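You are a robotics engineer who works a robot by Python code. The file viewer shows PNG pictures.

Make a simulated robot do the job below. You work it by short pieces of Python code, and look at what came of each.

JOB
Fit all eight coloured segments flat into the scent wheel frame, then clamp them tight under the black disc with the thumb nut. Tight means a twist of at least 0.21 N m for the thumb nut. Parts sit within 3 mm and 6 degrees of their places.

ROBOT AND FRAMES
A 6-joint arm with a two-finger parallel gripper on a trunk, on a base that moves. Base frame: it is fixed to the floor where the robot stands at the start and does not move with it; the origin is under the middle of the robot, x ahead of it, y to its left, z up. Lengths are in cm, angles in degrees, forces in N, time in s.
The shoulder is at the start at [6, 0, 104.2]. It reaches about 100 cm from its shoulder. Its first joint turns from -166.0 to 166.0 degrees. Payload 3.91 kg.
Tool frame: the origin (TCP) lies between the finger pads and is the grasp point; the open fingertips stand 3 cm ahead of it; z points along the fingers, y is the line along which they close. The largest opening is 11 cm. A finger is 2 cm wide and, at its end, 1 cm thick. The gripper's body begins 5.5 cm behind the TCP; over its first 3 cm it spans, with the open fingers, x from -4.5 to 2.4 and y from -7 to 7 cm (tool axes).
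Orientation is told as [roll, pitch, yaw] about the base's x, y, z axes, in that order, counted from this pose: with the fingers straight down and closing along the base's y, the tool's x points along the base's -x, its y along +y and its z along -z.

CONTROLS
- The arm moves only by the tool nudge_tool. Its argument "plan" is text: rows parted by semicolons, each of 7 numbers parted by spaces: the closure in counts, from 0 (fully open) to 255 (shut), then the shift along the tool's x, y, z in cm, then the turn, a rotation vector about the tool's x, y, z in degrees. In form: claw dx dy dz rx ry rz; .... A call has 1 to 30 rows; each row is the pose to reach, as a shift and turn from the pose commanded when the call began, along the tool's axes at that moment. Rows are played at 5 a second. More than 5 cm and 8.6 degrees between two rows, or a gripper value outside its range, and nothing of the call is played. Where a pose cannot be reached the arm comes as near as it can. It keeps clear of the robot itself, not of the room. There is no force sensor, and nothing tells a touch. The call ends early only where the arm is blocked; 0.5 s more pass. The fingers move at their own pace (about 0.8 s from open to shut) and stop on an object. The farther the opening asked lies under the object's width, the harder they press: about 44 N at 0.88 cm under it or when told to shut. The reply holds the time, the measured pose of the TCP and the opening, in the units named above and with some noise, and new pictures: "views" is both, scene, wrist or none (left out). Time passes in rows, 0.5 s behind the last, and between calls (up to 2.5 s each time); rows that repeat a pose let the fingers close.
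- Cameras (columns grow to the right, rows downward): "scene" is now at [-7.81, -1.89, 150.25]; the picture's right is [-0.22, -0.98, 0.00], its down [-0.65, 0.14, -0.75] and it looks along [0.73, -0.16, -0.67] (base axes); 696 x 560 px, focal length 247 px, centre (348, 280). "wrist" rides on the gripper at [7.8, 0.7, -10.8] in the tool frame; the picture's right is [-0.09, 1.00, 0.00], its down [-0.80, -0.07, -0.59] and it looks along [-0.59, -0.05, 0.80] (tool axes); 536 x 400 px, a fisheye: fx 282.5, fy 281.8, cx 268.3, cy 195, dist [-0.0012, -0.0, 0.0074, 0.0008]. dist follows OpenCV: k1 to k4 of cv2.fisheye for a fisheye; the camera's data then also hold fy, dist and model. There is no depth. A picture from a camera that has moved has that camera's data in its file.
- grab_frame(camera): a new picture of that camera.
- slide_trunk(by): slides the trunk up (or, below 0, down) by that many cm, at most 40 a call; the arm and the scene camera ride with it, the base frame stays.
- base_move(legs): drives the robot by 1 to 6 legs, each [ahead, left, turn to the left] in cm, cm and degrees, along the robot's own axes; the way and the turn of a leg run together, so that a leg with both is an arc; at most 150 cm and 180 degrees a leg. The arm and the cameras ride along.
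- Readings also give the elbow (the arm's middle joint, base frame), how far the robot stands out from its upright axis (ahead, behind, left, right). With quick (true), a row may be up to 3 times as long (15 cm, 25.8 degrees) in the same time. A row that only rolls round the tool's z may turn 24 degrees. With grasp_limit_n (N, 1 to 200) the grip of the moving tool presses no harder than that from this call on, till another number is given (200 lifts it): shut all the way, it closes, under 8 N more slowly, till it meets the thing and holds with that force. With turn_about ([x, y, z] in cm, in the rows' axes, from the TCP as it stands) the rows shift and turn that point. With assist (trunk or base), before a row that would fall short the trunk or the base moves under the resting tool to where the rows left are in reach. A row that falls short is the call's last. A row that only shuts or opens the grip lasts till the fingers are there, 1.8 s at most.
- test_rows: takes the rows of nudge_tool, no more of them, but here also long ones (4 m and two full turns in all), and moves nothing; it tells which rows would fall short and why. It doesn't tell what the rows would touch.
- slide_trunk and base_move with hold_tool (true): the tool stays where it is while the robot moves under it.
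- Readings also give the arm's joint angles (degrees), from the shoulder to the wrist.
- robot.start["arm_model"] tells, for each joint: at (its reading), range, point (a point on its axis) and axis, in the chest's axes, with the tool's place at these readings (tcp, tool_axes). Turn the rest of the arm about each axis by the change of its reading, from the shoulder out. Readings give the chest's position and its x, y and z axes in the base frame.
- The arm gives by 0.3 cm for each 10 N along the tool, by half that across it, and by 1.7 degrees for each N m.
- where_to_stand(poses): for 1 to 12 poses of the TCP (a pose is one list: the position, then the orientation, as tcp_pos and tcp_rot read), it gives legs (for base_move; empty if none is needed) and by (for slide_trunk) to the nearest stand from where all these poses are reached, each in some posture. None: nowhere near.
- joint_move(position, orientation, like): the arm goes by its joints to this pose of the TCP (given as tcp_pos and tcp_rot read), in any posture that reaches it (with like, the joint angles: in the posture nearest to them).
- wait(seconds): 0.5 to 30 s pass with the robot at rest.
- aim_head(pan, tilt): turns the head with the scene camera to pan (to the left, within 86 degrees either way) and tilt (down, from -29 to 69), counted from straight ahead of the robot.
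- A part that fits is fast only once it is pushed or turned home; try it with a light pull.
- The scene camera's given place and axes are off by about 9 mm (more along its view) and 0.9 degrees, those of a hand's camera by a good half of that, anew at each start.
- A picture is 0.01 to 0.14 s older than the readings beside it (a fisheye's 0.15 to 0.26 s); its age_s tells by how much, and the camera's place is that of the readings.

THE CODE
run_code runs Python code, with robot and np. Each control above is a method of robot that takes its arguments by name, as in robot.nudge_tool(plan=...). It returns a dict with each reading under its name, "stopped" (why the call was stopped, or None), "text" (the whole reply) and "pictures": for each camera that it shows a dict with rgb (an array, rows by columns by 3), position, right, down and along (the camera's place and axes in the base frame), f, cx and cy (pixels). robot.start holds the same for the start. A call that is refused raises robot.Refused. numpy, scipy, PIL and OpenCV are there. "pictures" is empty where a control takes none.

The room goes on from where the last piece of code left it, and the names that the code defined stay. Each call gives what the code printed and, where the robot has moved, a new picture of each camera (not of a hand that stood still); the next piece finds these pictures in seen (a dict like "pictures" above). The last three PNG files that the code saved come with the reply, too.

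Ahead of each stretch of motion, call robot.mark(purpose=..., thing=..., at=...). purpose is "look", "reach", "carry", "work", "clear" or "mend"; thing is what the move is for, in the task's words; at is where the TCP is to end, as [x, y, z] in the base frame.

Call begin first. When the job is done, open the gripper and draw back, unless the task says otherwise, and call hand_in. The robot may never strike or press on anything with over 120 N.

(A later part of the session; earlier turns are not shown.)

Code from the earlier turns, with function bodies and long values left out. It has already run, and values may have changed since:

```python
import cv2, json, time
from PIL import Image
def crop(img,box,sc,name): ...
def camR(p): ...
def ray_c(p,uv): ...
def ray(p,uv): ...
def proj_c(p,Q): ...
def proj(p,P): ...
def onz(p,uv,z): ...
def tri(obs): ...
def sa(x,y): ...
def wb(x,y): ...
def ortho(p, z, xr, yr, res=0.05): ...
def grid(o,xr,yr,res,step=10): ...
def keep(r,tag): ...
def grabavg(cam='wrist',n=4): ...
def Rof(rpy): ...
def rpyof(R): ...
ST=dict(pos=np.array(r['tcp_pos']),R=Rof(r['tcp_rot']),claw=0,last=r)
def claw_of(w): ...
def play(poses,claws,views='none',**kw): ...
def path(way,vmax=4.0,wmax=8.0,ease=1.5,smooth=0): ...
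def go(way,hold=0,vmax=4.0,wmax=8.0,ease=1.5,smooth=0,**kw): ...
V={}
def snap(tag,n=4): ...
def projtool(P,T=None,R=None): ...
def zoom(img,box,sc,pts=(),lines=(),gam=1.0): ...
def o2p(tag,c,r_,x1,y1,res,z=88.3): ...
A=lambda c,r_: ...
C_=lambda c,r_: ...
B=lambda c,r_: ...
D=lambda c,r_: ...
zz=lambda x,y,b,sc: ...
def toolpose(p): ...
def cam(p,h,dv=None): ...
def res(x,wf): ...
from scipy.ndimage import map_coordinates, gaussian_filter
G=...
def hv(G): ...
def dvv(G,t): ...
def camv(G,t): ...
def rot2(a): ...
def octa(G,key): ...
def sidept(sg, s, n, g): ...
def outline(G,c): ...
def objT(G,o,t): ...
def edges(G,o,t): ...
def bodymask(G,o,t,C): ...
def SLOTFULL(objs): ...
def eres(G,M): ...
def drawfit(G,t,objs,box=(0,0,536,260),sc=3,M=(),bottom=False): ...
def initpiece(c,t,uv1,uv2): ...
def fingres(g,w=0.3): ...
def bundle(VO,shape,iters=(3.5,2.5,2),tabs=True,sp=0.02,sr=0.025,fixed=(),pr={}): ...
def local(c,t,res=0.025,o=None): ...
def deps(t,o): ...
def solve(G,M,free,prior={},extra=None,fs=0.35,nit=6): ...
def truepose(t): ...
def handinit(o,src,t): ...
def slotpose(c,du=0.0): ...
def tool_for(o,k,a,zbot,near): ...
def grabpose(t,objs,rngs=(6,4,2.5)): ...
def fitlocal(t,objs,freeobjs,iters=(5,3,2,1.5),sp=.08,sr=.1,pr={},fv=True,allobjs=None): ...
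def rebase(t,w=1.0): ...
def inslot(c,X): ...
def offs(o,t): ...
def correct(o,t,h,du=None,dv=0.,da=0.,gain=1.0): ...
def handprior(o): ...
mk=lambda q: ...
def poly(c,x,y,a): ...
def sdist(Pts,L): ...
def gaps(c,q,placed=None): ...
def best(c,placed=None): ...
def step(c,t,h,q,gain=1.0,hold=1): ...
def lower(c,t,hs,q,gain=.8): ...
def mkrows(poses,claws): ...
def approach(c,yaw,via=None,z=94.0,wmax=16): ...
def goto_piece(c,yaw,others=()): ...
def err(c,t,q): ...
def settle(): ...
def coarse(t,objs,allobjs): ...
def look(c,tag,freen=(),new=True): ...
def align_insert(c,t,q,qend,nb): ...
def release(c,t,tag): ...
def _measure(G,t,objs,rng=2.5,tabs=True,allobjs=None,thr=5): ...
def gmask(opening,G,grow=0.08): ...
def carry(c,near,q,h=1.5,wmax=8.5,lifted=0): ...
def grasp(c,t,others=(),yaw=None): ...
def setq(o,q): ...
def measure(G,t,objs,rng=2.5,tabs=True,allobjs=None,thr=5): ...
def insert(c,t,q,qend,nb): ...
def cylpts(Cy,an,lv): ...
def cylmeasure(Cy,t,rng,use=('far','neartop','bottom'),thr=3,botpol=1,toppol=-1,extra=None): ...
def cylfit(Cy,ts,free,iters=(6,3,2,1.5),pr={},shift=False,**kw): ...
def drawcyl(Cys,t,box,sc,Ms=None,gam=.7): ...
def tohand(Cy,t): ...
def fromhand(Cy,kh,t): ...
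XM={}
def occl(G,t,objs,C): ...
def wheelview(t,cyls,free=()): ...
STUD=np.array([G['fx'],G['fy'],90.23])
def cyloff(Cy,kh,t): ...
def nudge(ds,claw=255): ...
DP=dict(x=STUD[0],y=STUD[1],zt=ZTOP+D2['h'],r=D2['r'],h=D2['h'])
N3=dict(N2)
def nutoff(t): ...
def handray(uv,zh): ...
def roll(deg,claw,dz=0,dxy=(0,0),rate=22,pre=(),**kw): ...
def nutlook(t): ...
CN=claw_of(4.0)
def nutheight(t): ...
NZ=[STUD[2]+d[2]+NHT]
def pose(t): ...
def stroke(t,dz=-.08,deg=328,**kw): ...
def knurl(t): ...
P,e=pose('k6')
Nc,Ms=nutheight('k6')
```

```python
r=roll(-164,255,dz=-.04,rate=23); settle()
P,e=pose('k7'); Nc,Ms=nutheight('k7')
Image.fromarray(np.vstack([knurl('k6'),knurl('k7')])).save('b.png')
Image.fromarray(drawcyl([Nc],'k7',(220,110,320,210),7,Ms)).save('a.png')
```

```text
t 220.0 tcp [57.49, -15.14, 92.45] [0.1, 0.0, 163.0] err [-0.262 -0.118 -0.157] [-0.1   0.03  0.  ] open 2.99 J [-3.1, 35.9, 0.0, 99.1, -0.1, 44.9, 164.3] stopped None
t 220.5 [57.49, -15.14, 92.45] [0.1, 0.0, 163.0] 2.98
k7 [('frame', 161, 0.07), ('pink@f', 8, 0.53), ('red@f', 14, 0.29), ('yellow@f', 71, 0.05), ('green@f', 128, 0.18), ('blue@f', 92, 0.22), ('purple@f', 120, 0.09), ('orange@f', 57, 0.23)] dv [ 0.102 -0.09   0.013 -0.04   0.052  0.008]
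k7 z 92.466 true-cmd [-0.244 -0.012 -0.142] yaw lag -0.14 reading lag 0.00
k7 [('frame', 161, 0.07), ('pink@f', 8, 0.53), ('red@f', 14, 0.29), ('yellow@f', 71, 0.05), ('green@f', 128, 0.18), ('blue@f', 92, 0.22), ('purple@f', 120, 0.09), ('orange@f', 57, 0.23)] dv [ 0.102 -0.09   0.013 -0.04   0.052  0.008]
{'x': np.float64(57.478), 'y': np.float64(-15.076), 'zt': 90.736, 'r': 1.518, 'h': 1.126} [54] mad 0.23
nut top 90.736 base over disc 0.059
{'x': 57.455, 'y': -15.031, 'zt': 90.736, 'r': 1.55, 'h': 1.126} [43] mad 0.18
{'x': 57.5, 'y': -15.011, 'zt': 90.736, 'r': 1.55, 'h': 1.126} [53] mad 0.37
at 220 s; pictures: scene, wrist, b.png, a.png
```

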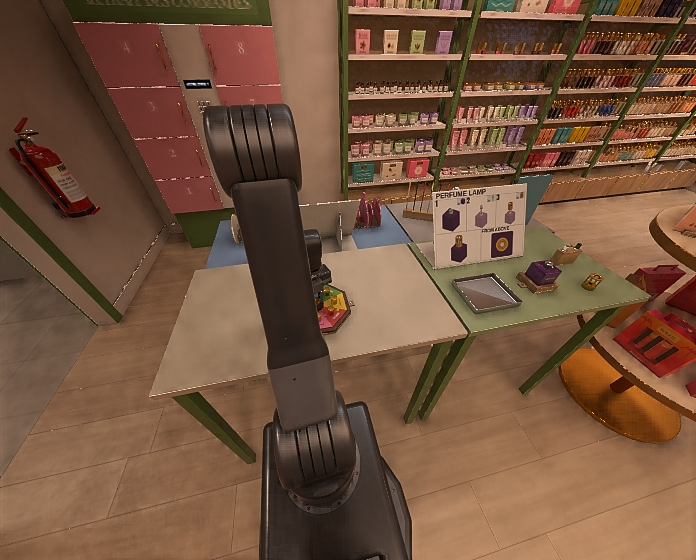

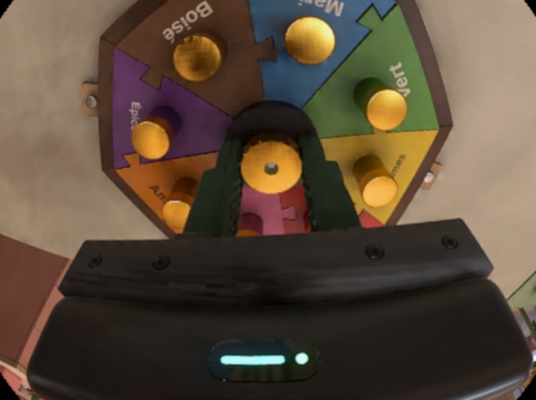

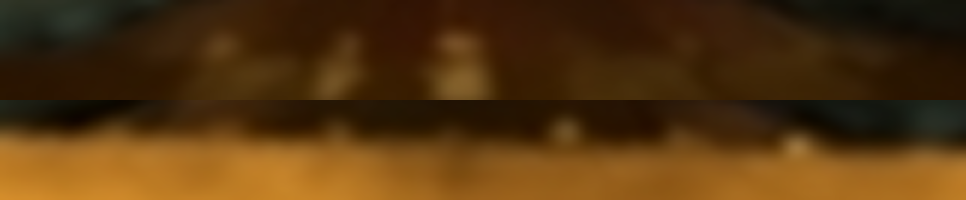

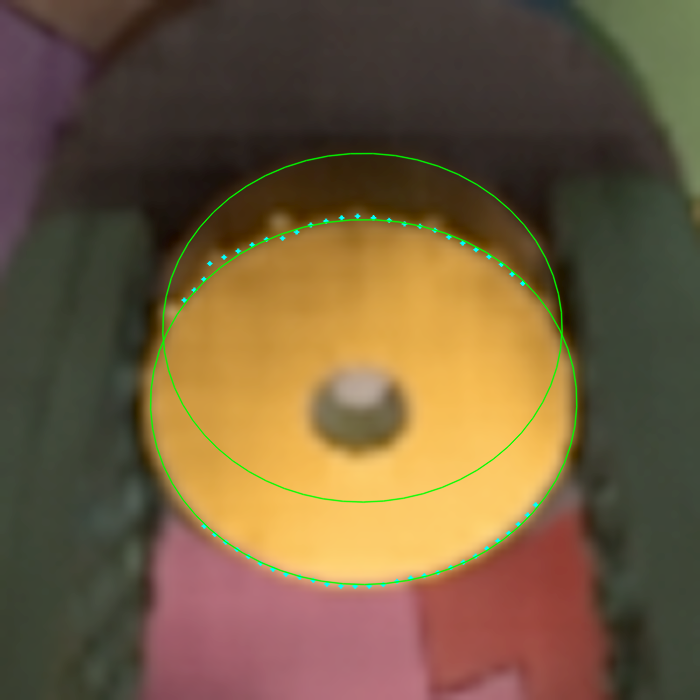

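```python
r=roll(328,CN,pre=[CN],rate=23)
r=roll(-8,255,pre=[255],dz=-.04); settle()
P,e=pose('k8'); KN=[knurl('k8')]
r=roll(-100,255); settle()
P,e=pose('k9'); Nc,Ms=nutheight('k9'); KN.append(knurl('k9'))
Image.fromarray(np.vstack(KN)).save('b.png')
```

```text
t 224.5 tcp [57.47, -15.15, 92.46] [-0.2, -0.1, 131.3] err [-0.282 -0.128 -0.147] [ 0.21 -0.08  0.3 ] open 4.09 J [-3.0, 35.9, 0.0, 99.0, 0.2, 45.1, -164.3] stopped None
t 226.6 tcp [57.48, -15.17, 92.48] [-0.1, 0.0, 123.1] err [-0.272 -0.148 -0.087] [ 0.05 -0.08  0.1 ] open 2.95 J [-2.9, 35.8, 0.0, 99.1, 0.1, 44.9, -156.1] stopped None
t 227.1 [57.48, -15.17, 92.48] [-0.1, 0.0, 123.1] 2.95
k8 [('frame', 159, 0.07), ('pink@f', 16, 0.19), ('red@f', 45, 0.11), ('yellow@f', 130, 0.08), ('green@f', 83, 0.09), ('blue@f', 58, 0.08), ('purple@f', 71, 0.09), ('orange@f', 4, 0.7)] dv [-0.117 -0.191 -0.055 -0.191  0.11   0.011]
k8 z 92.509 true-cmd [-0.228 -0.039 -0.059] yaw lag 0.01 reading lag 0.10
{'x': 57.512, 'y': -15.076, 'zt': 90.736, 'r': 1.55, 'h': 1.126} [52] mad 0.3
t 228.8 tcp [57.44, -15.08, 92.46] [-0.1, 0.1, 22.7] err [-0.312 -0.058 -0.107] [-0.13  0.05 -0.3 ] open 2.95 J [-3.0, 35.9, 0.0, 99.1, -0.1, 45.0, -55.4] stopped None
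t 229.3 [57.44, -15.08, 92.46] [-0.1, 0.1, 22.7] 2.95
k9 [('frame', 168, 0.08), ('pink@f', 143, 0.24), ('red@f', 67, 0.27), ('yellow@f', 90, 0.45), ('green@f', 123, 0.32), ('blue@f', 56, 0.34), ('purple@f', 33, 0.52), ('orange@f', 102, 0.22)] dv [ 0.037  0.038 -0.068 -0.273  0.195 -0.11 ]
k9 z 92.485 true-cmd [-0.276 -0.011 -0.082] yaw lag -0.53 reading lag -0.30
k9 [('frame', 168, 0.08), ('pink@f', 143, 0.24), ('red@f', 67, 0.27), ('yellow@f', 90, 0.45), ('green@f', 123, 0.32), ('blue@f', 56, 0.34), ('purple@f', 33, 0.52), ('orange@f', 102, 0.22)] dv [ 0.037  0.038 -0.068 -0.273  0.195 -0.11 ]
{'x': np.float64(57.478), 'y': np.float64(-15.076), 'zt': 90.768, 'r': 1.495, 'h': 1.126} [50] mad 0.44
nut top 90.768 base over disc 0.091
{'x': 57.402, 'y': -15.051, 'zt': 90.768, 'r': 1.55, 'h': 1.126} [40] mad 0.24
at 229 s; pictures: scene, wrist, b.png
```

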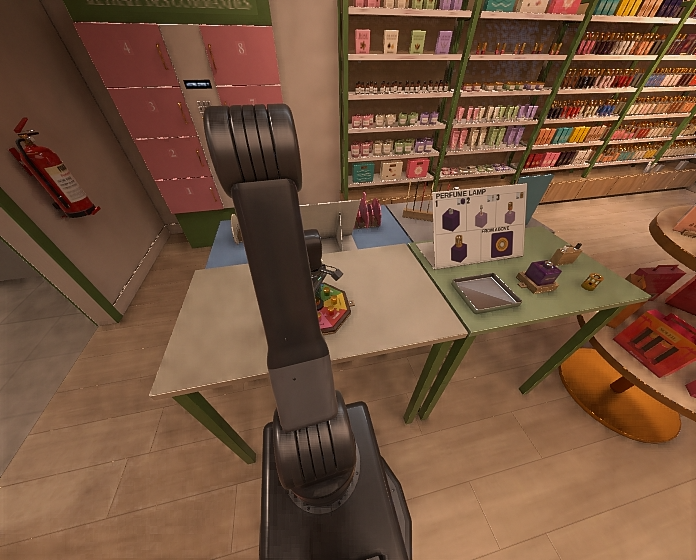

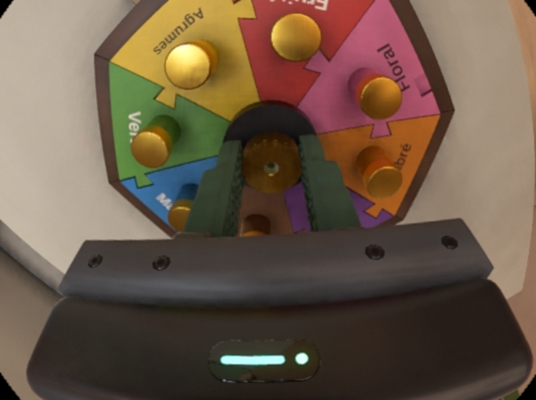

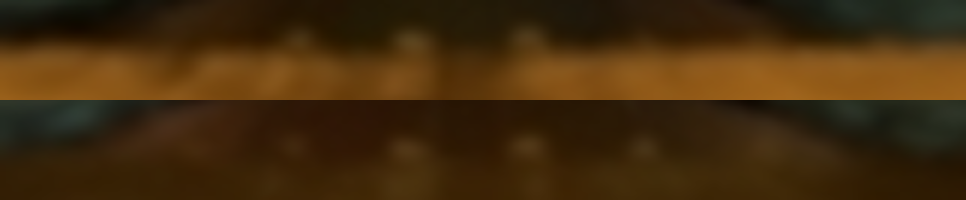

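```python
def turn(t,deg,**kw):
    r=roll(-deg,255,**kw); settle(); P,e=pose(t); KN.append(knurl(t)); Image.fromarray(np.vstack(KN[-6:])).save('b.png'); return e
e=turn('k10',70)
```

```text
t 230.7 tcp [57.47, -15.17, 92.37] [-0.1, -0.3, -46.9] err [-0.282 -0.148 -0.197] [-0.29 -0.13  0.1 ] open 2.96 J [-3.0, 35.9, 0.0, 99.1, -0.2, 44.6, 14.2] stopped None
t 231.2 [57.48, -15.17, 92.37] [-0.1, -0.3, -46.9] 2.94
k10 [('frame', 161, 0.09), ('pink@f', 86, 0.24), ('red@f', 89, 0.33), ('yellow@f', 85, 0.15), ('green@f', 17, 0.19), ('purple@f', 123, 0.45), ('orange@f', 83, 0.25)] dv [ 0.095 -0.058 -0.016  0.021 -0.17  -0.128]
k10 z 92.432 true-cmd [-0.2   -0.168 -0.135] yaw lag 0.07 reading lag 0.10
{'x': 57.51, 'y': -14.991, 'zt': 90.768, 'r': 1.55, 'h': 1.126} [47] mad 0.84
at 231 s; pictures: scene, wrist, b.png
```

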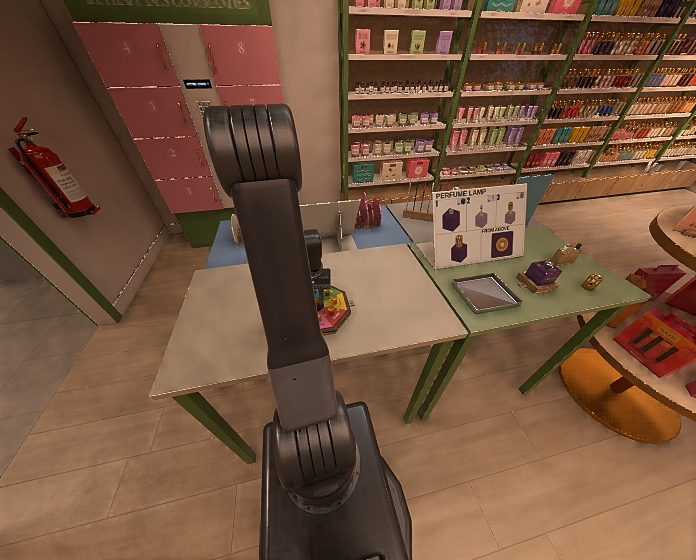

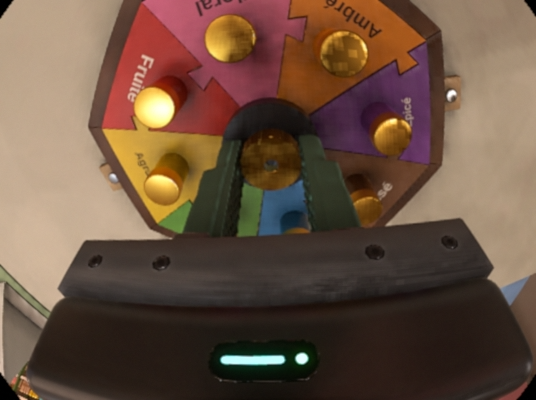

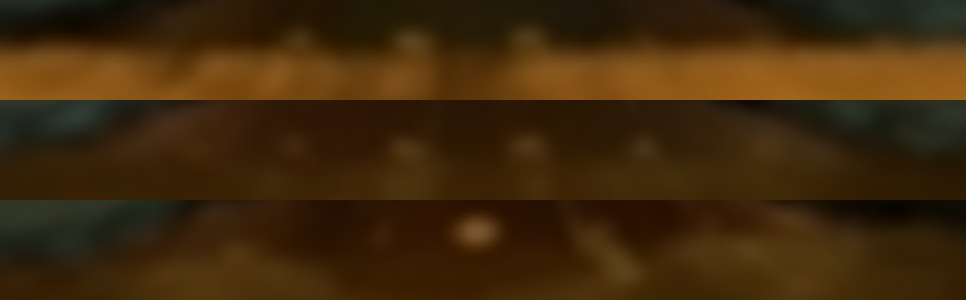

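```python
print(ST['last']['text'])
r=nudge([(0,0,0)],CN); settle()
P,e=pose('k11'); Nc,Ms=nutheight('k11'); KN.append(knurl('k11')); print(tohand(Nc,'k11')[0])
Image.fromarray(np.vstack(KN[-6:])).save('b.png')
Image.fromarray(np.hstack([zoom(V[t]['rgb'],(220,105,320,205),7,gam=.6) for t in('k10','k11')])).save('a.png')
```

```text
clock: 231.2
tcp_pos: [57.48, -15.17, 92.37]
tcp_rot: [-0.1, -0.3, -46.9]
opening: 2.94
joint angles: [-3.0, 35.9, 0.0, 99.2, -0.2, 44.6, 14.2]
elbow: [42.71, 2.51, 141.98]
trunk travel left (down, up): [-45.7, 8.3]
robot x, y, heading: [19.92, 17.36, -35.8]
stands out: [54.3, 28.0, 28.0, 28.0]
chest position: [20.02, 17.19, 104.12]
chest axes: [[0.8112, -0.5847, -0.0012], [0.5847, 0.8112, -0.0002], [0.0011, -0.0006, 1.0]]
head pan, tilt: [-12.4, 41.7]
t 232.0 tcp [57.47, -15.16, 92.41] [-0.1, -0.2, -46.9] err [-0.282 -0.138 -0.157] [-0.21 -0.06  0.1 ] open 4.04 J [-3.1, 35.9, 0.0, 99.1, -0.2, 44.8, 14.2] stopped None
t 232.5 [57.48, -15.16, 92.41] [-0.1, -0.2, -46.9] 4.04
k11 [('frame', 161, 0.07), ('pink@f', 87, 0.21), ('red@f', 90, 0.3), ('yellow@f', 79, 0.15), ('green@f', 11, 0.26), ('blue@f', 7, 0.24), ('purple@f', 118, 0.4), ('orange@f', 82, 0.26)] dv [ 0.092 -0.061 -0.021  0.029 -0.17  -0.129]
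k11 z 92.470 true-cmd [-0.192 -0.155 -0.097] yaw lag 0.07 reading lag 0.10
k11 [('frame', 161, 0.07), ('pink@f', 87, 0.21), ('red@f', 90, 0.3), ('yellow@f', 79, 0.15), ('green@f', 11, 0.26), ('blue@f', 7, 0.24), ('purple@f', 118, 0.4), ('orange@f', 82, 0.26)] dv [ 0.092 -0.061 -0.021  0.029 -0.17  -0.129]
{'x': np.float64(57.478), 'y': np.float64(-15.076), 'zt': 90.679, 'r': 1.505, 'h': 1.126} [80] mad 0.23
nut top 90.679 base over disc 0.002
{'x': 57.439, 'y': -15.036, 'zt': 90.679, 'r': 1.55, 'h': 1.126} [71] mad 0.23
[-0.136  0.009 -1.791]
at 233 s; pictures: scene, wrist, b.png, a.png
```

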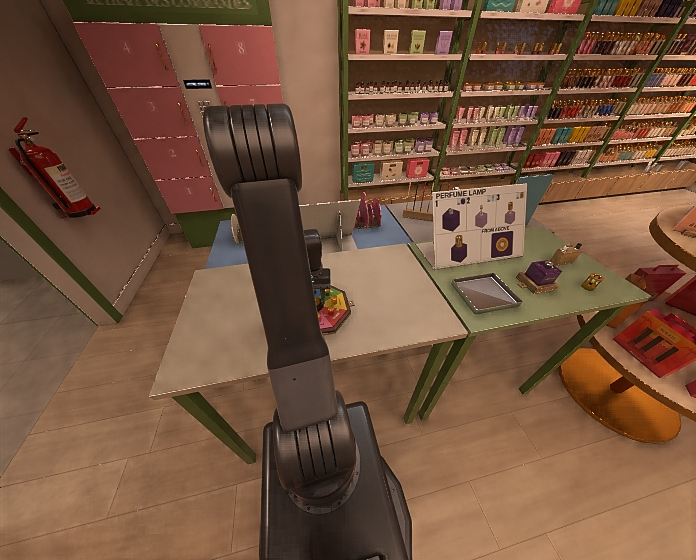

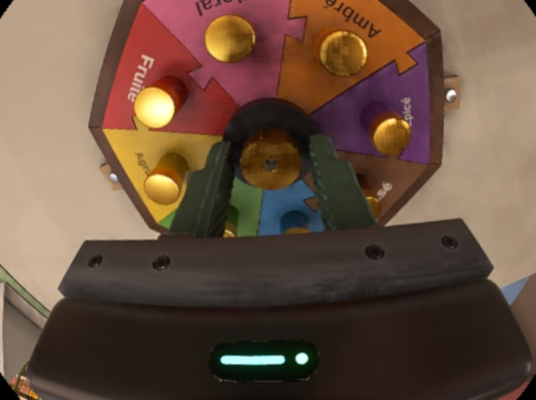

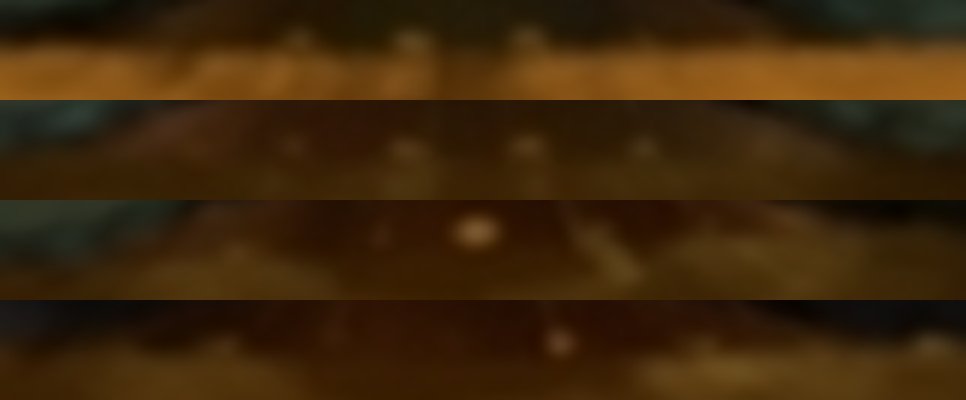

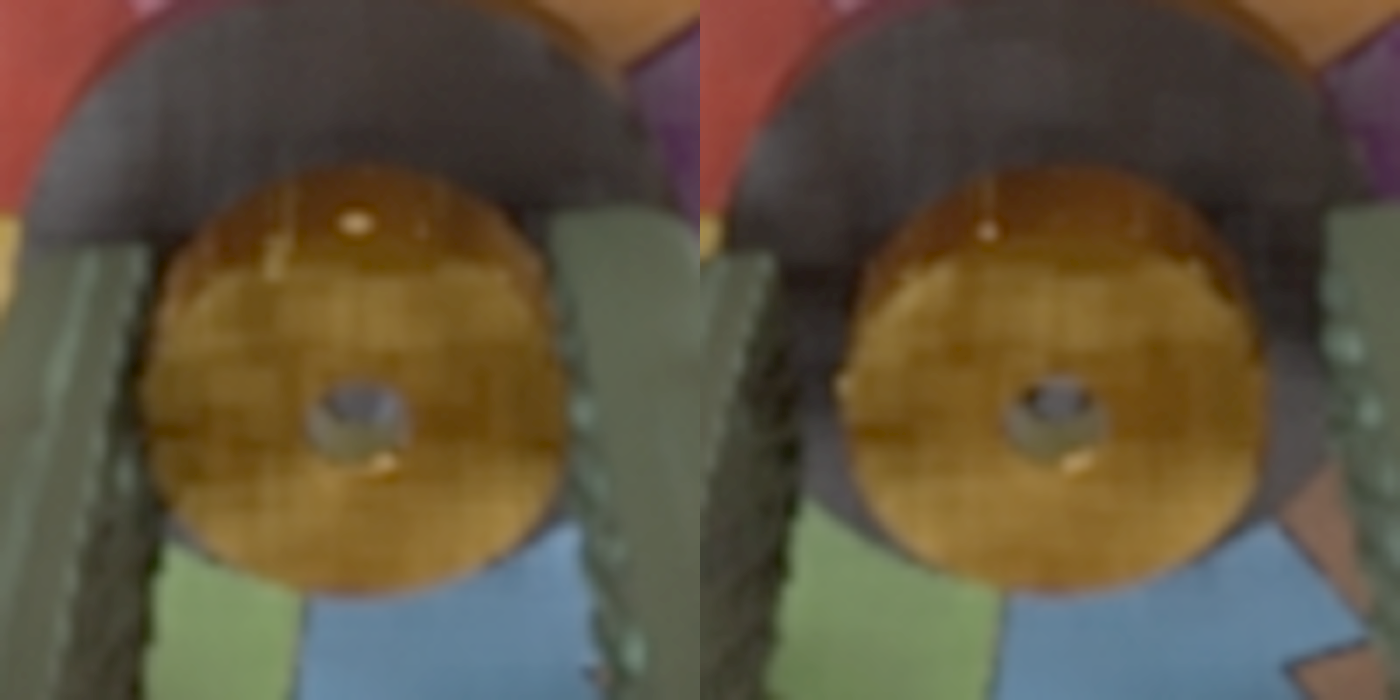

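```python
def snap(tag,n=10):
    p=grabavg('wrist',n); p['cmd']=(ST['pos'].copy(),ST['R'].copy()); p['tcp']=(np.array(ST['last']['tcp_pos']),np.array(ST['last']['tcp_rot'])); p['opening']=ST['last']['opening']; V[tag]=p
    return p
NZ.append(90.68)
k=rot2(ST['yaw'])@np.array([-.09,0])
nudge([(k[0],k[1],-.05)],CN)
r=nudge([(0,0,0)],255) if False else play([mk((*ST['pos'],ST['yaw']))],[255],grasp_limit_n=15)
P,e=pose('k12'); KN=[knurl('k12')]
e=turn('k13',30)
Image.fromarray(np.hstack([zoom(V[t]['rgb'],(220,105,320,205),7,gam=.6) for t in('k12','k13')])).save('a.png')
```

```text
t 232.9 tcp [57.39, -15.13, 92.41] [-0.1, -0.2, -46.9] err [-0.301 -0.174 -0.107] [-0.21 -0.06  0.1 ] open 4.04 J [-3.0, 35.9, 0.0, 99.3, -0.2, 44.6, 14.2] stopped None
t 234.3 tcp [57.43, -15.08, 92.41] [-0.1, 0.0, -46.8] err [-0.261 -0.124 -0.107] [-0.07  0.07  0.2 ] open 2.93 J [-3.0, 35.9, 0.0, 99.2, -0.1, 44.8, 14.1] stopped None
k12 [('frame', 161, 0.08), ('pink@f', 88, 0.25), ('red@f', 88, 0.25), ('yellow@f', 83, 0.15), ('green@f', 12, 0.2), ('purple@f', 121, 0.45), ('orange@f', 83, 0.27)] dv [ 0.073 -0.105 -0.108  0.096 -0.064 -0.023]
k12 z 92.403 true-cmd [-0.22  -0.143 -0.114] yaw lag 0.06 reading lag 0.20
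{'x': 57.523, 'y': -15.029, 'zt': 90.68, 'r': 1.55, 'h': 1.126} [51] mad 0.64
t 235.5 tcp [57.5, -15.04, 92.37] [-0.1, -0.1, -76.8] err [-0.191 -0.084 -0.147] [-0.12  0.07  0.2 ] open 2.91 J [-3.1, 36.0, 0.0, 99.2, -0.3, 44.7, 44.2] stopped None
t 236.0 [57.5, -15.04, 92.37] [-0.1, -0.2, -76.8] 2.91
k13 [('frame', 169, 0.07), ('pink@f', 133, 0.3), ('red@f', 63, 0.17), ('yellow@f', 40, 0.24), ('green@f', 3, 0.11), ('blue@f', 35, 0.12), ('purple@f', 121, 0.54), ('orange@f', 82, 0.32)] dv [-0.001 -0.117 -0.061 -0.051 -0.133  0.03 ]
k13 z 92.359 true-cmd [-0.243 -0.111 -0.159] yaw lag 0.17 reading lag 0.20
{'x': 57.454, 'y': -15.046, 'zt': 90.68, 'r': 1.55, 'h': 1.126} [50] mad 0.37
at 236 s; pictures: scene, wrist, b.png, a.png
```

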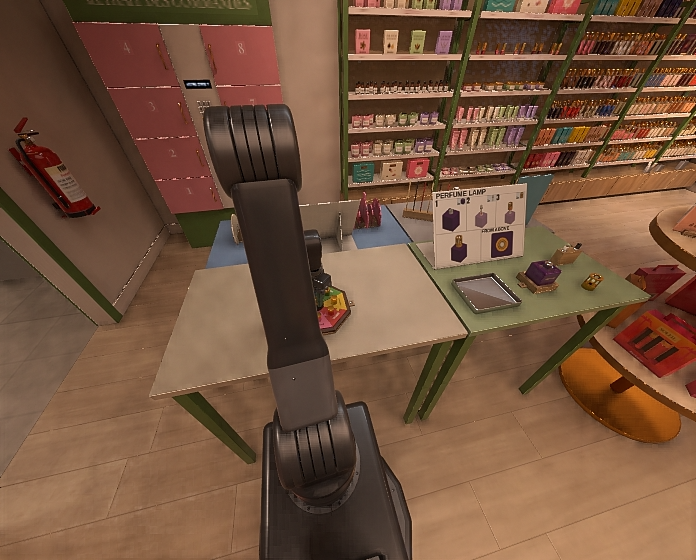

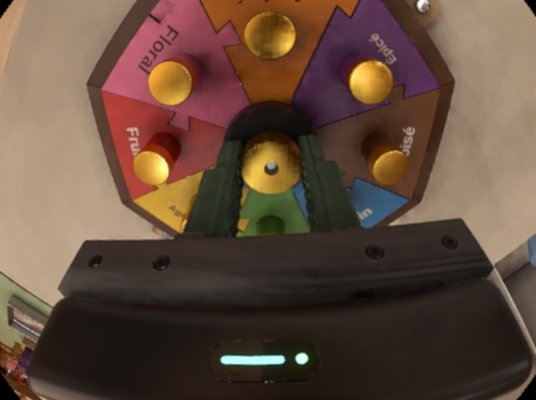

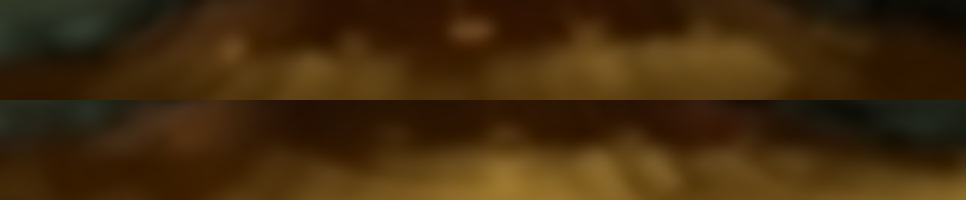

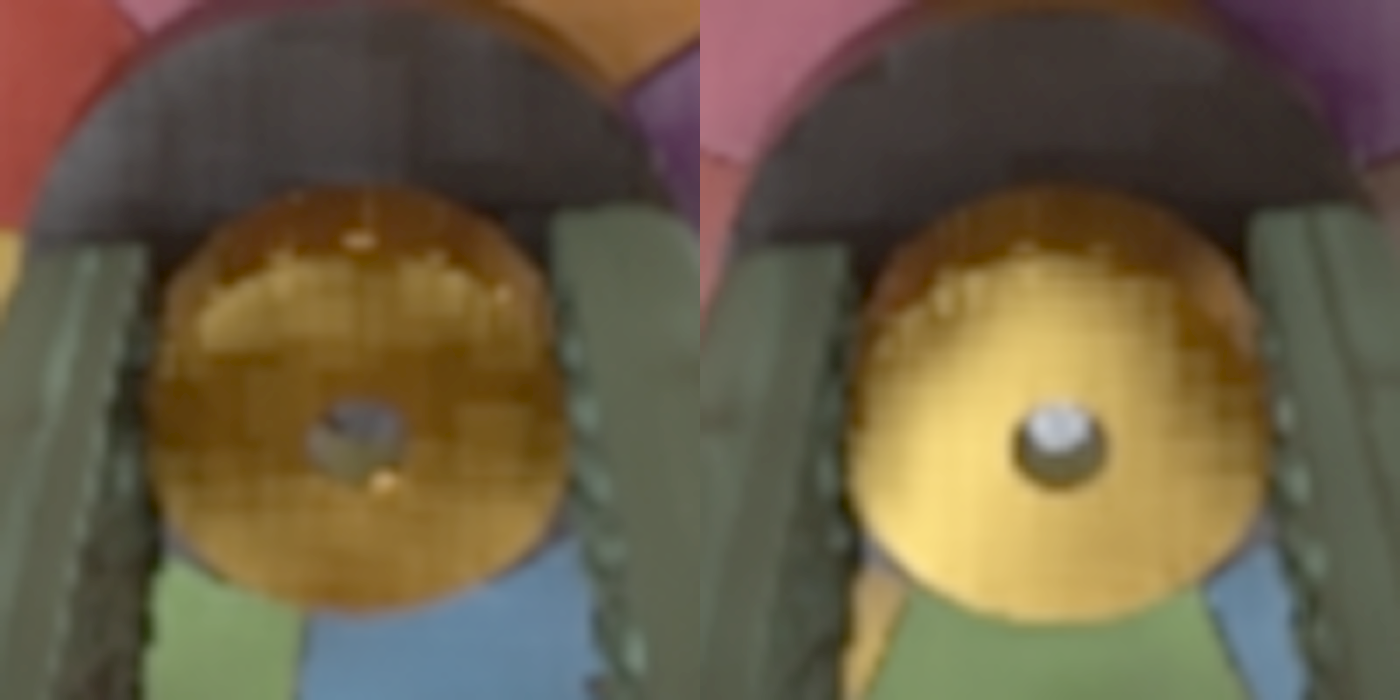

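```python
robot.mark(purpose='work',thing='thumb nut',at=[57.5,-15.05,92.4])
e=turn('k14',15,pre=[255],grasp_limit_n=22)
```

```text
t 237.0 tcp [57.51, -15.06, 92.38] [-0.2, 0.1, -91.8] err [-0.181 -0.104 -0.137] [0.11 0.2  0.2 ] open 2.95 J [-3.1, 36.0, 0.0, 99.1, -0.2, 45.0, 59.2] stopped None
t 237.5 [57.51, -15.06, 92.38] [-0.2, 0.1, -91.8] 2.87
k14 [('frame', 164, 0.08), ('pink@f', 147, 0.28), ('red@f', 51, 0.11), ('yellow@f', 30, 0.23), ('green@f', 4, 0.38), ('blue@f', 60, 0.25), ('purple@f', 75, 0.18), ('orange@f', 77, 0.56)] dv [ 0.127 -0.121 -0.015  0.139 -0.017 -0.066]
k14 z 92.373 true-cmd [-0.217 -0.158 -0.145] yaw lag 0.02 reading lag 0.20
{'x': 57.437, 'y': -15.103, 'zt': 90.68, 'r': 1.55, 'h': 1.126} [50] mad 0.53
at 237 s; pictures: scene, wrist, b.png
```

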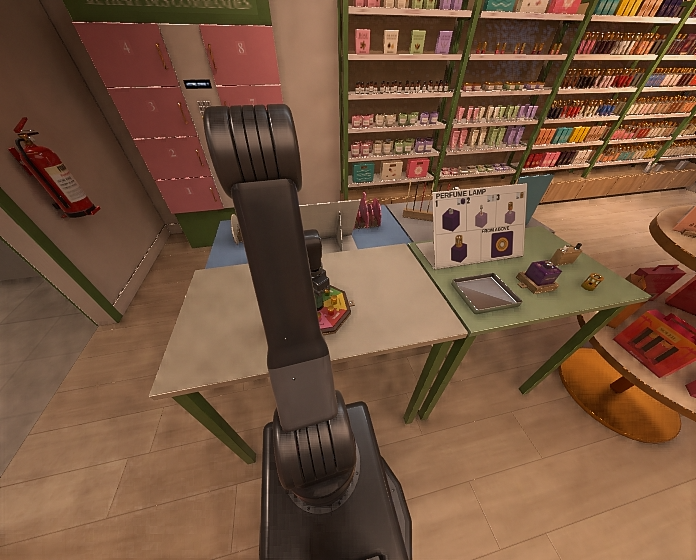

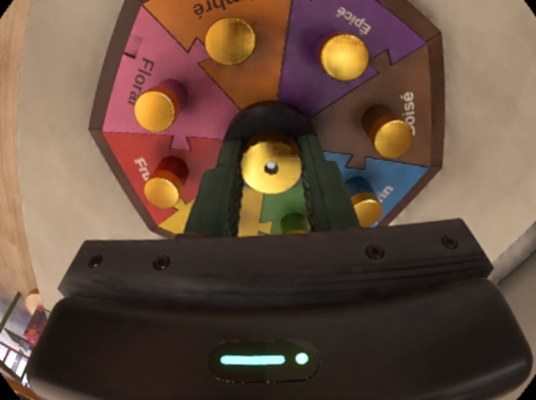

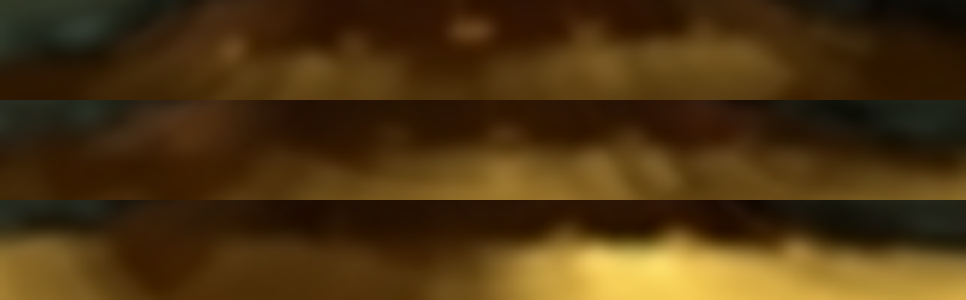

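```python
r=roll(-17,255,pre=[255],grasp_limit_n=36,views='wrist')
print({k:v for k,v in r['pictures']['wrist'].items() if k!='rgb'})
first=r
settle(); P,e=pose('k15'); KN.append(knurl('k15')); Image.fromarray(np.vstack(KN[-6:])).save('b.png')
```

```text
t 238.4 tcp [57.47, -15.15, 92.42] [-0.1, -0.4, -108.5] err [-0.221 -0.194 -0.097] [-0.35  0.22  0.5 ] open 2.84 J [-3.1, 36.0, 0.0, 99.2, -0.4, 44.8, 76.0] stopped None
{'position': array([ 60.63,  -7.93, 103.32]), 'right': array([ 0.917, -0.4  ,  0.001]), 'down': array([-0.321, -0.735,  0.598]), 'along': array([-0.238, -0.548, -0.801]), 'f': 282.5, 'cx': 268.3, 'cy': 195.0, 'fy': 281.8, 'dist': array([-0.001, -0.   ,  0.007,  0.001]), 'model': 'fisheye', 'age_s': 0.178}
t 238.9 [57.47, -15.15, 92.42] [-0.1, -0.3, -108.6] 2.83
k15 [('frame', 167, 0.12), ('pink@f', 125, 0.26), ('red@f', 29, 0.17), ('yellow@f', 4, 0.18), ('green@f', 31, 0.3), ('blue@f', 97, 0.15), ('purple@f', 88, 0.15), ('orange@f', 66, 0.37)] dv [ 0.055 -0.016 -0.149  0.111  0.14  -0.007]
k15 z 92.367 true-cmd [-0.226 -0.219 -0.15 ] yaw lag 0.25 reading lag 0.40
{'x': 57.51, 'y': -15.079, 'zt': 90.68, 'r': 1.55, 'h': 1.126} [50] mad 0.28
at 239 s; pictures: scene, wrist, b.png
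```

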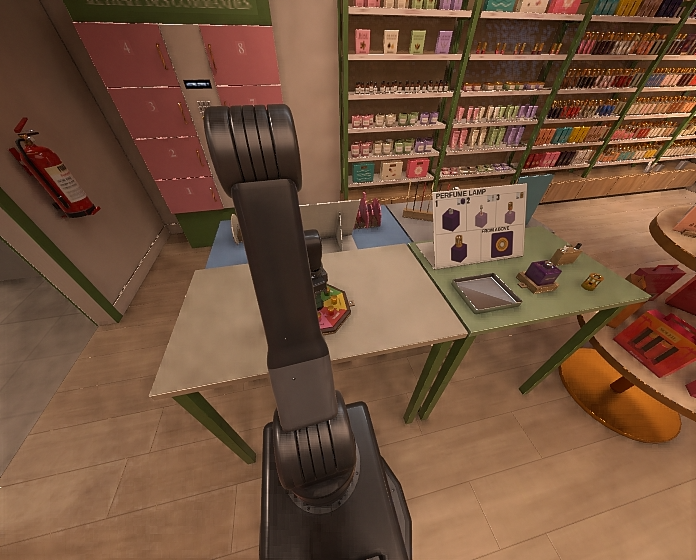

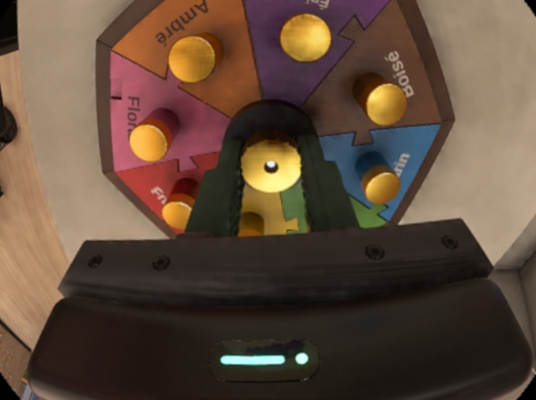

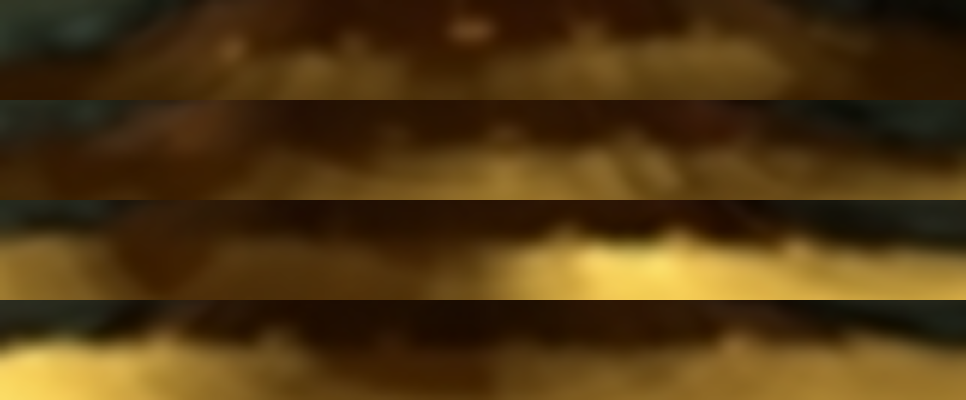

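```python
import cv2
def rotbetween(a,b,C):
    ga=cv2.cvtColor(np.clip(a,0,255).astype(np.uint8),cv2.COLOR_RGB2GRAY); gb=cv2.cvtColor(np.clip(b,0,255).astype(np.uint8),cv2.COLOR_RGB2GRAY)
    m=np.zeros_like(ga); m[5:215,90:460]=255; m[110:240,185:360]=0
    p=cv2.goodFeaturesToTrack(gb,200,0.02,5,mask=m)
    q,st,er=cv2.calcOpticalFlowPyrLK(gb,ga,p,None,winSize=(15,15),maxLevel=1,criteria=(3,50,0.001))
    p=p[st[:,0]==1,0]; q=q[st[:,0]==1,0]
    K=np.array([[282.5,0,268.3],[0,281.8,195],[0,0,1.]]); D=np.array([-0.0012,0,0.0074,0.0008])
    def w(u):
        n=cv2.fisheye.undistortPoints(u[:,None].astype(float),K,D)[:,0]
        d=n[:,:1]*C['right']+n[:,1:]*C['down']+C['along']; t=(88.6-C['position'][2])/d[:,2]
        return (C['position']+t[:,None]*d)[:,:2]-np.array(STUD[:2])
    A,B=w(p),w(q); ok=np.ones(len(A),bool)
    for it in range(4):
        J=np.zeros((2*ok.sum(),3)); J[0::2,0]=1; J[1::2,1]=1; J[0::2,2]=-A[ok,1]; J[1::2,2]=A[ok,0]
        s=np.linalg.lstsq(J,(B-A)[ok].ravel(),rcond=None)[0]
        res=np.linalg.norm(B-A-s[:2]-s[2]*np.c_[-A[:,1],A[:,0]],axis=1); ok=res<max(2.5*np.median(res),1e-3)
    return s[:2].round(3),round(np.degrees(s[2]),3),ok.sum(),np.median(res).round(4)
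Cw=first['pictures']['wrist']
print('first vs settled (scene turn in hand; negative = hand was further back)',rotbetween(Cw['rgb'],V['k15']['rgb'],Cw))
print('seen vs settled',rotbetween(seen['wrist']['rgb'],V['k15']['rgb'],Cw))
for t in [k for k in V if k.startswith('k')]:
    v=V[t]; print(t, 'cmd',round(rpyof(v['cmd'][1])[2],2),'read',v['tcp'][1],'lag %.2f'%((v['tcp'][1][2]-rpyof(v['cmd'][1])[2]+180)%360-180),'vis %.2f'%((rpyof(truepose(t)[1])[2]-rpyof(v['cmd'][1])[2]+180)%360-180),v['opening'])
```

```text
first vs settled (scene turn in hand; negative = hand was further back) (array([-0.005,  0.023]), np.float64(-2.786), np.int64(125), np.float64(0.0314))
seen vs settled (array([-0.002,  0.   ]), np.float64(-0.003), np.int64(129), np.float64(0.0084))
k1 cmd -34.0 read [  0.1   0.3 -34. ] lag 0.00 vis -0.24 2.89
k2 cmd 163.0 read [  0.    0.  162.9] lag -0.10 vis -0.26 2.89
k3 cmd 131.0 read [  0.   0. 131.] lag 0.00 vis -0.04 3.97
k4 cmd 163.0 read [  0.    0.1 162.7] lag -0.30 vis -0.44 2.92
k5a cmd 131.0 read [  0.1   0.1 131. ] lag 0.00 vis -0.07 4.03
k5 cmd 163.0 read [ -0.2  -0.1 163. ] lag 0.00 vis -0.11 2.93
k6 cmd -33.0 read [ -0.1   0.1 -33.3] lag -0.30 vis -0.47 2.98
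k7 cmd 163.0 read [  0.1   0.  163. ] lag 0.00 vis -0.14 2.98
k8 cmd 123.0 read [ -0.1   0.  123.1] lag 0.10 vis 0.01 2.95
k9 cmd 23.0 read [-0.1  0.1 22.7] lag -0.30 vis -0.53 2.95
k10 cmd -47.0 read [ -0.1  -0.3 -46.9] lag 0.10 vis 0.07 2.94
k11 cmd -47.0 read [ -0.1  -0.2 -46.9] lag 0.10 vis 0.07 4.04
k12 cmd -47.0 read [ -0.1   0.  -46.8] lag 0.20 vis 0.06 2.93
k13 cmd -77.0 read [ -0.1  -0.2 -76.8] lag 0.20 vis 0.17 2.91
k14 cmd -92.0 read [ -0.2   0.1 -91.8] lag 0.20 vis 0.02 2.87
k15 cmd -109.0 read [  -0.1   -0.3 -108.6] lag 0.40 vis 0.25 2.83
at 239 s; pictures: none, as the robot has not moved
```

```python
def strip(img,t):
    C=camv(G,t); P,R=truepose(t); yw=rpyof(R)[2]; an=np.radians(yw+180+np.arange(-80,80.1,1))
    Nc=dict(x=57.51,y=-15.079,zt=NZ[-1],r=1.55,h=1.126); rows=[]
    for rr in np.arange(1.25,1.75,.02):
        uv=proj(C,cylpts(dict(Nc,r=rr),an,0*an)); rows.append(np.stack([map_coordinates(img[...,c].astype(float),[uv[:,1],uv[:,0]],order=3) for c in range(3)],-1))
    return cv2.resize(np.clip(np.array(rows)[::-1],0,255).astype(np.uint8),None,fx=6,fy=4,interpolation=cv2.INTER_CUBIC)
Image.fromarray(np.vstack([strip(V['k14']['rgb'],'k15'),strip(Cw['rgb'],'k15'),strip(seen['wrist']['rgb'],'k15'),strip(V['k15']['rgb'],'k15')])).save('b.png')
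ims=[]
for im in (V['k12']['rgb'],V['k13']['rgb'],V['k14']['rgb'],Cw['rgb'],V['k15']['rgb']):
    c=np.clip(im[115:215,222:322],0,255).astype(np.uint8); ims.append(cv2.resize(c,None,fx=4,fy=4,interpolation=cv2.INTER_CUBIC))
ims.append(ims[0]*0)
Image.fromarray(np.vstack([np.hstack(ims[:3]),np.hstack(ims[3:])])).save('a.png')
```

```text
at 239 s; pictures: b.png, a.png
```

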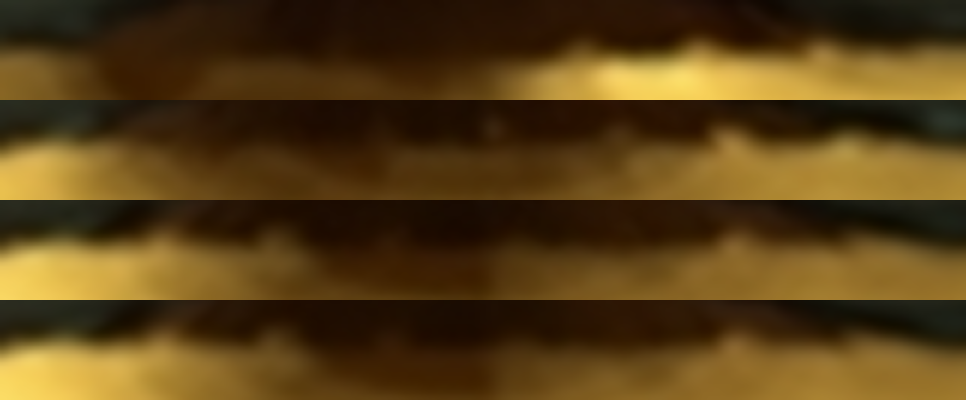

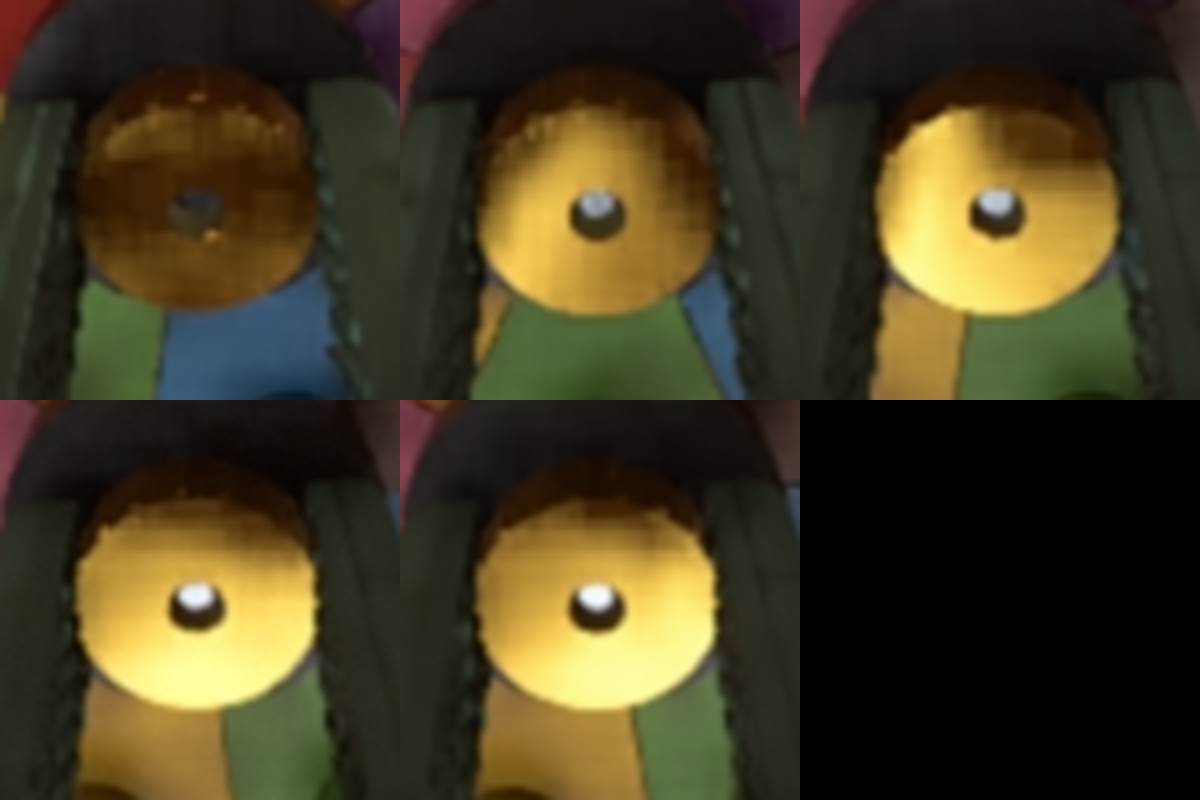

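```python
r=roll(-25,255,pre=[255,255],rate=8,grasp_limit_n=200,views='wrist')
first=r; Cw=first['pictures']['wrist']; print(Cw['age_s'])
settle(); P,e=pose('k16'); KN.append(knurl('k16'))
print('first vs settled',rotbetween(Cw['rgb'],V['k16']['rgb'],Cw))
Image.fromarray(np.vstack([strip(V['k14']['rgb'],'k15'),strip(V['k15']['rgb'],'k15'),strip(Cw['rgb'],'k15'),strip(V['k16']['rgb'],'k15'),KN[-1]])).save('b.png')
```

```text
t 240.4 tcp [57.48, -15.09, 92.43] [0.2, 0.0, -132.7] err [-0.211 -0.134 -0.087] [-0.14 -0.15  1.3 ] open 2.84 J [-3.0, 36.0, 0.0, 99.2, 0.0, 44.7, 100.0] stopped None
0.168
t 240.9 [57.48, -15.09, 92.43] [0.0, 0.0, -133.0] 2.84
k16 [('frame', 168, 0.09), ('pink@f', 91, 0.18), ('red@f', 21, 1.06), ('green@f', 56, 0.29), ('blue@f', 126, 0.14), ('purple@f', 81, 0.34), ('orange@f', 124, 0.25)] dv [ 0.067 -0.178  0.03  -0.031  0.033  0.068]
k16 z 92.355 true-cmd [-0.22  -0.12  -0.163] yaw lag 0.89 reading lag 1.00
{'x': 57.506, 'y': -15.04, 'zt': 90.68, 'r': 1.55, 'h': 1.126} [51] mad 0.45
first vs settled (array([0.012, 0.007]), np.float64(-1.154), np.int64(127), np.float64(0.0269))
at 241 s; pictures: scene, wrist, b.png
```

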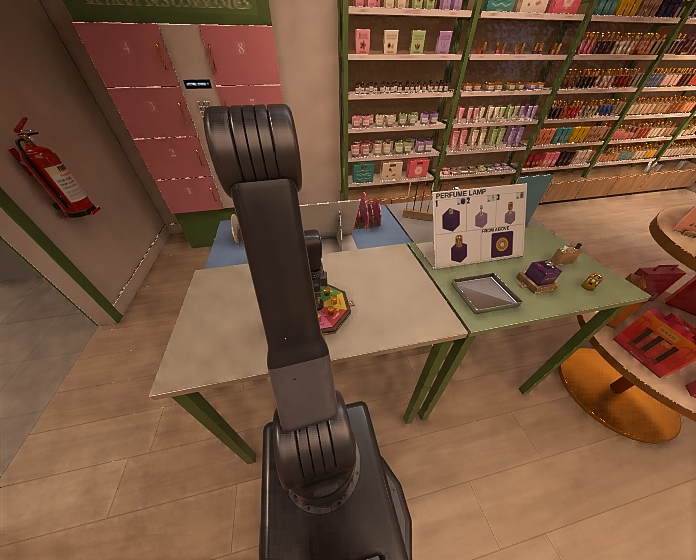

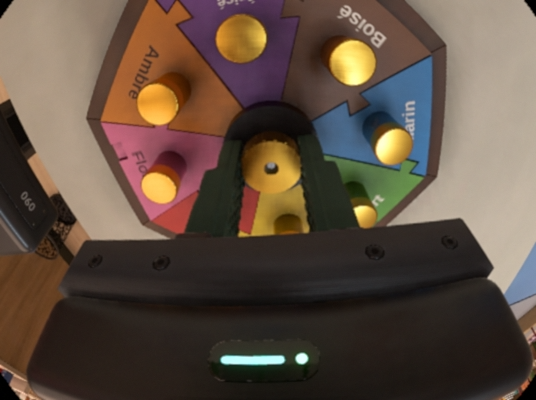

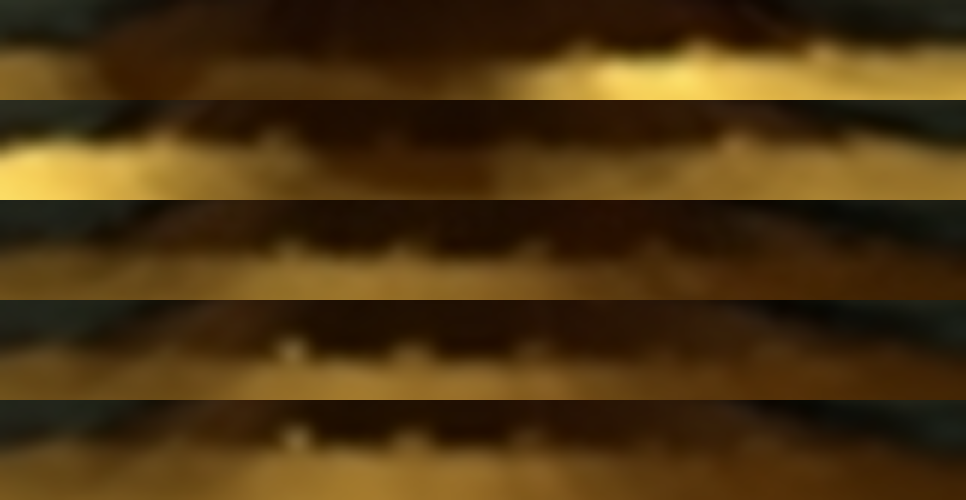

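```python
x,y,z=ST['pos']; yw=ST['yaw']
robot.mark(purpose='clear',thing='thumb nut',at=[float(x),float(y),float(z+17)])
zs=[0,0.6,2.5,6,10.5,14.5,17]; cl=[CN,CN,CN,int(CN*.7),int(CN*.35),0,0]
r=play([mk((x,y,z+d,yw)) for d in zs],cl)
settle(); P,e=pose('end')
im=np.clip(V['end']['rgb'],0,255).astype(np.uint8)
Image.fromarray(cv2.resize(im[0:240,130:410],None,fx=4,fy=4,interpolation=cv2.INTER_CUBIC)).save('a.png')
```

```text
t 243.1 tcp [57.07, -14.99, 109.47] [0.1, 0.0, -134.1] err [-0.621 -0.034 -0.047] [-0.07 -0.07 -0.1 ] open 10.98 J [-2.7, 20.4, 0.0, 88.3, 0.0, 71.2, 101.0] stopped None
t 243.6 [57.06, -14.98, 109.44] [0.0, 0.0, -134.1] 10.98
end [('frame', 147, 0.12), ('pink@f', 43, 0.22), ('red@f', 44, 0.26), ('yellow@f', 27, 0.11), ('green@f', 44, 0.15), ('blue@f', 49, 0.34), ('purple@f', 42, 0.2), ('orange@f', 45, 0.09)] dv [ 0.178 -0.209 -0.005 -0.013  0.216 -0.253]
end z 109.470 true-cmd [-0.472 -0.196 -0.048] yaw lag -0.39 reading lag -0.10
at 244 s; pictures: scene, wrist, a.png
```

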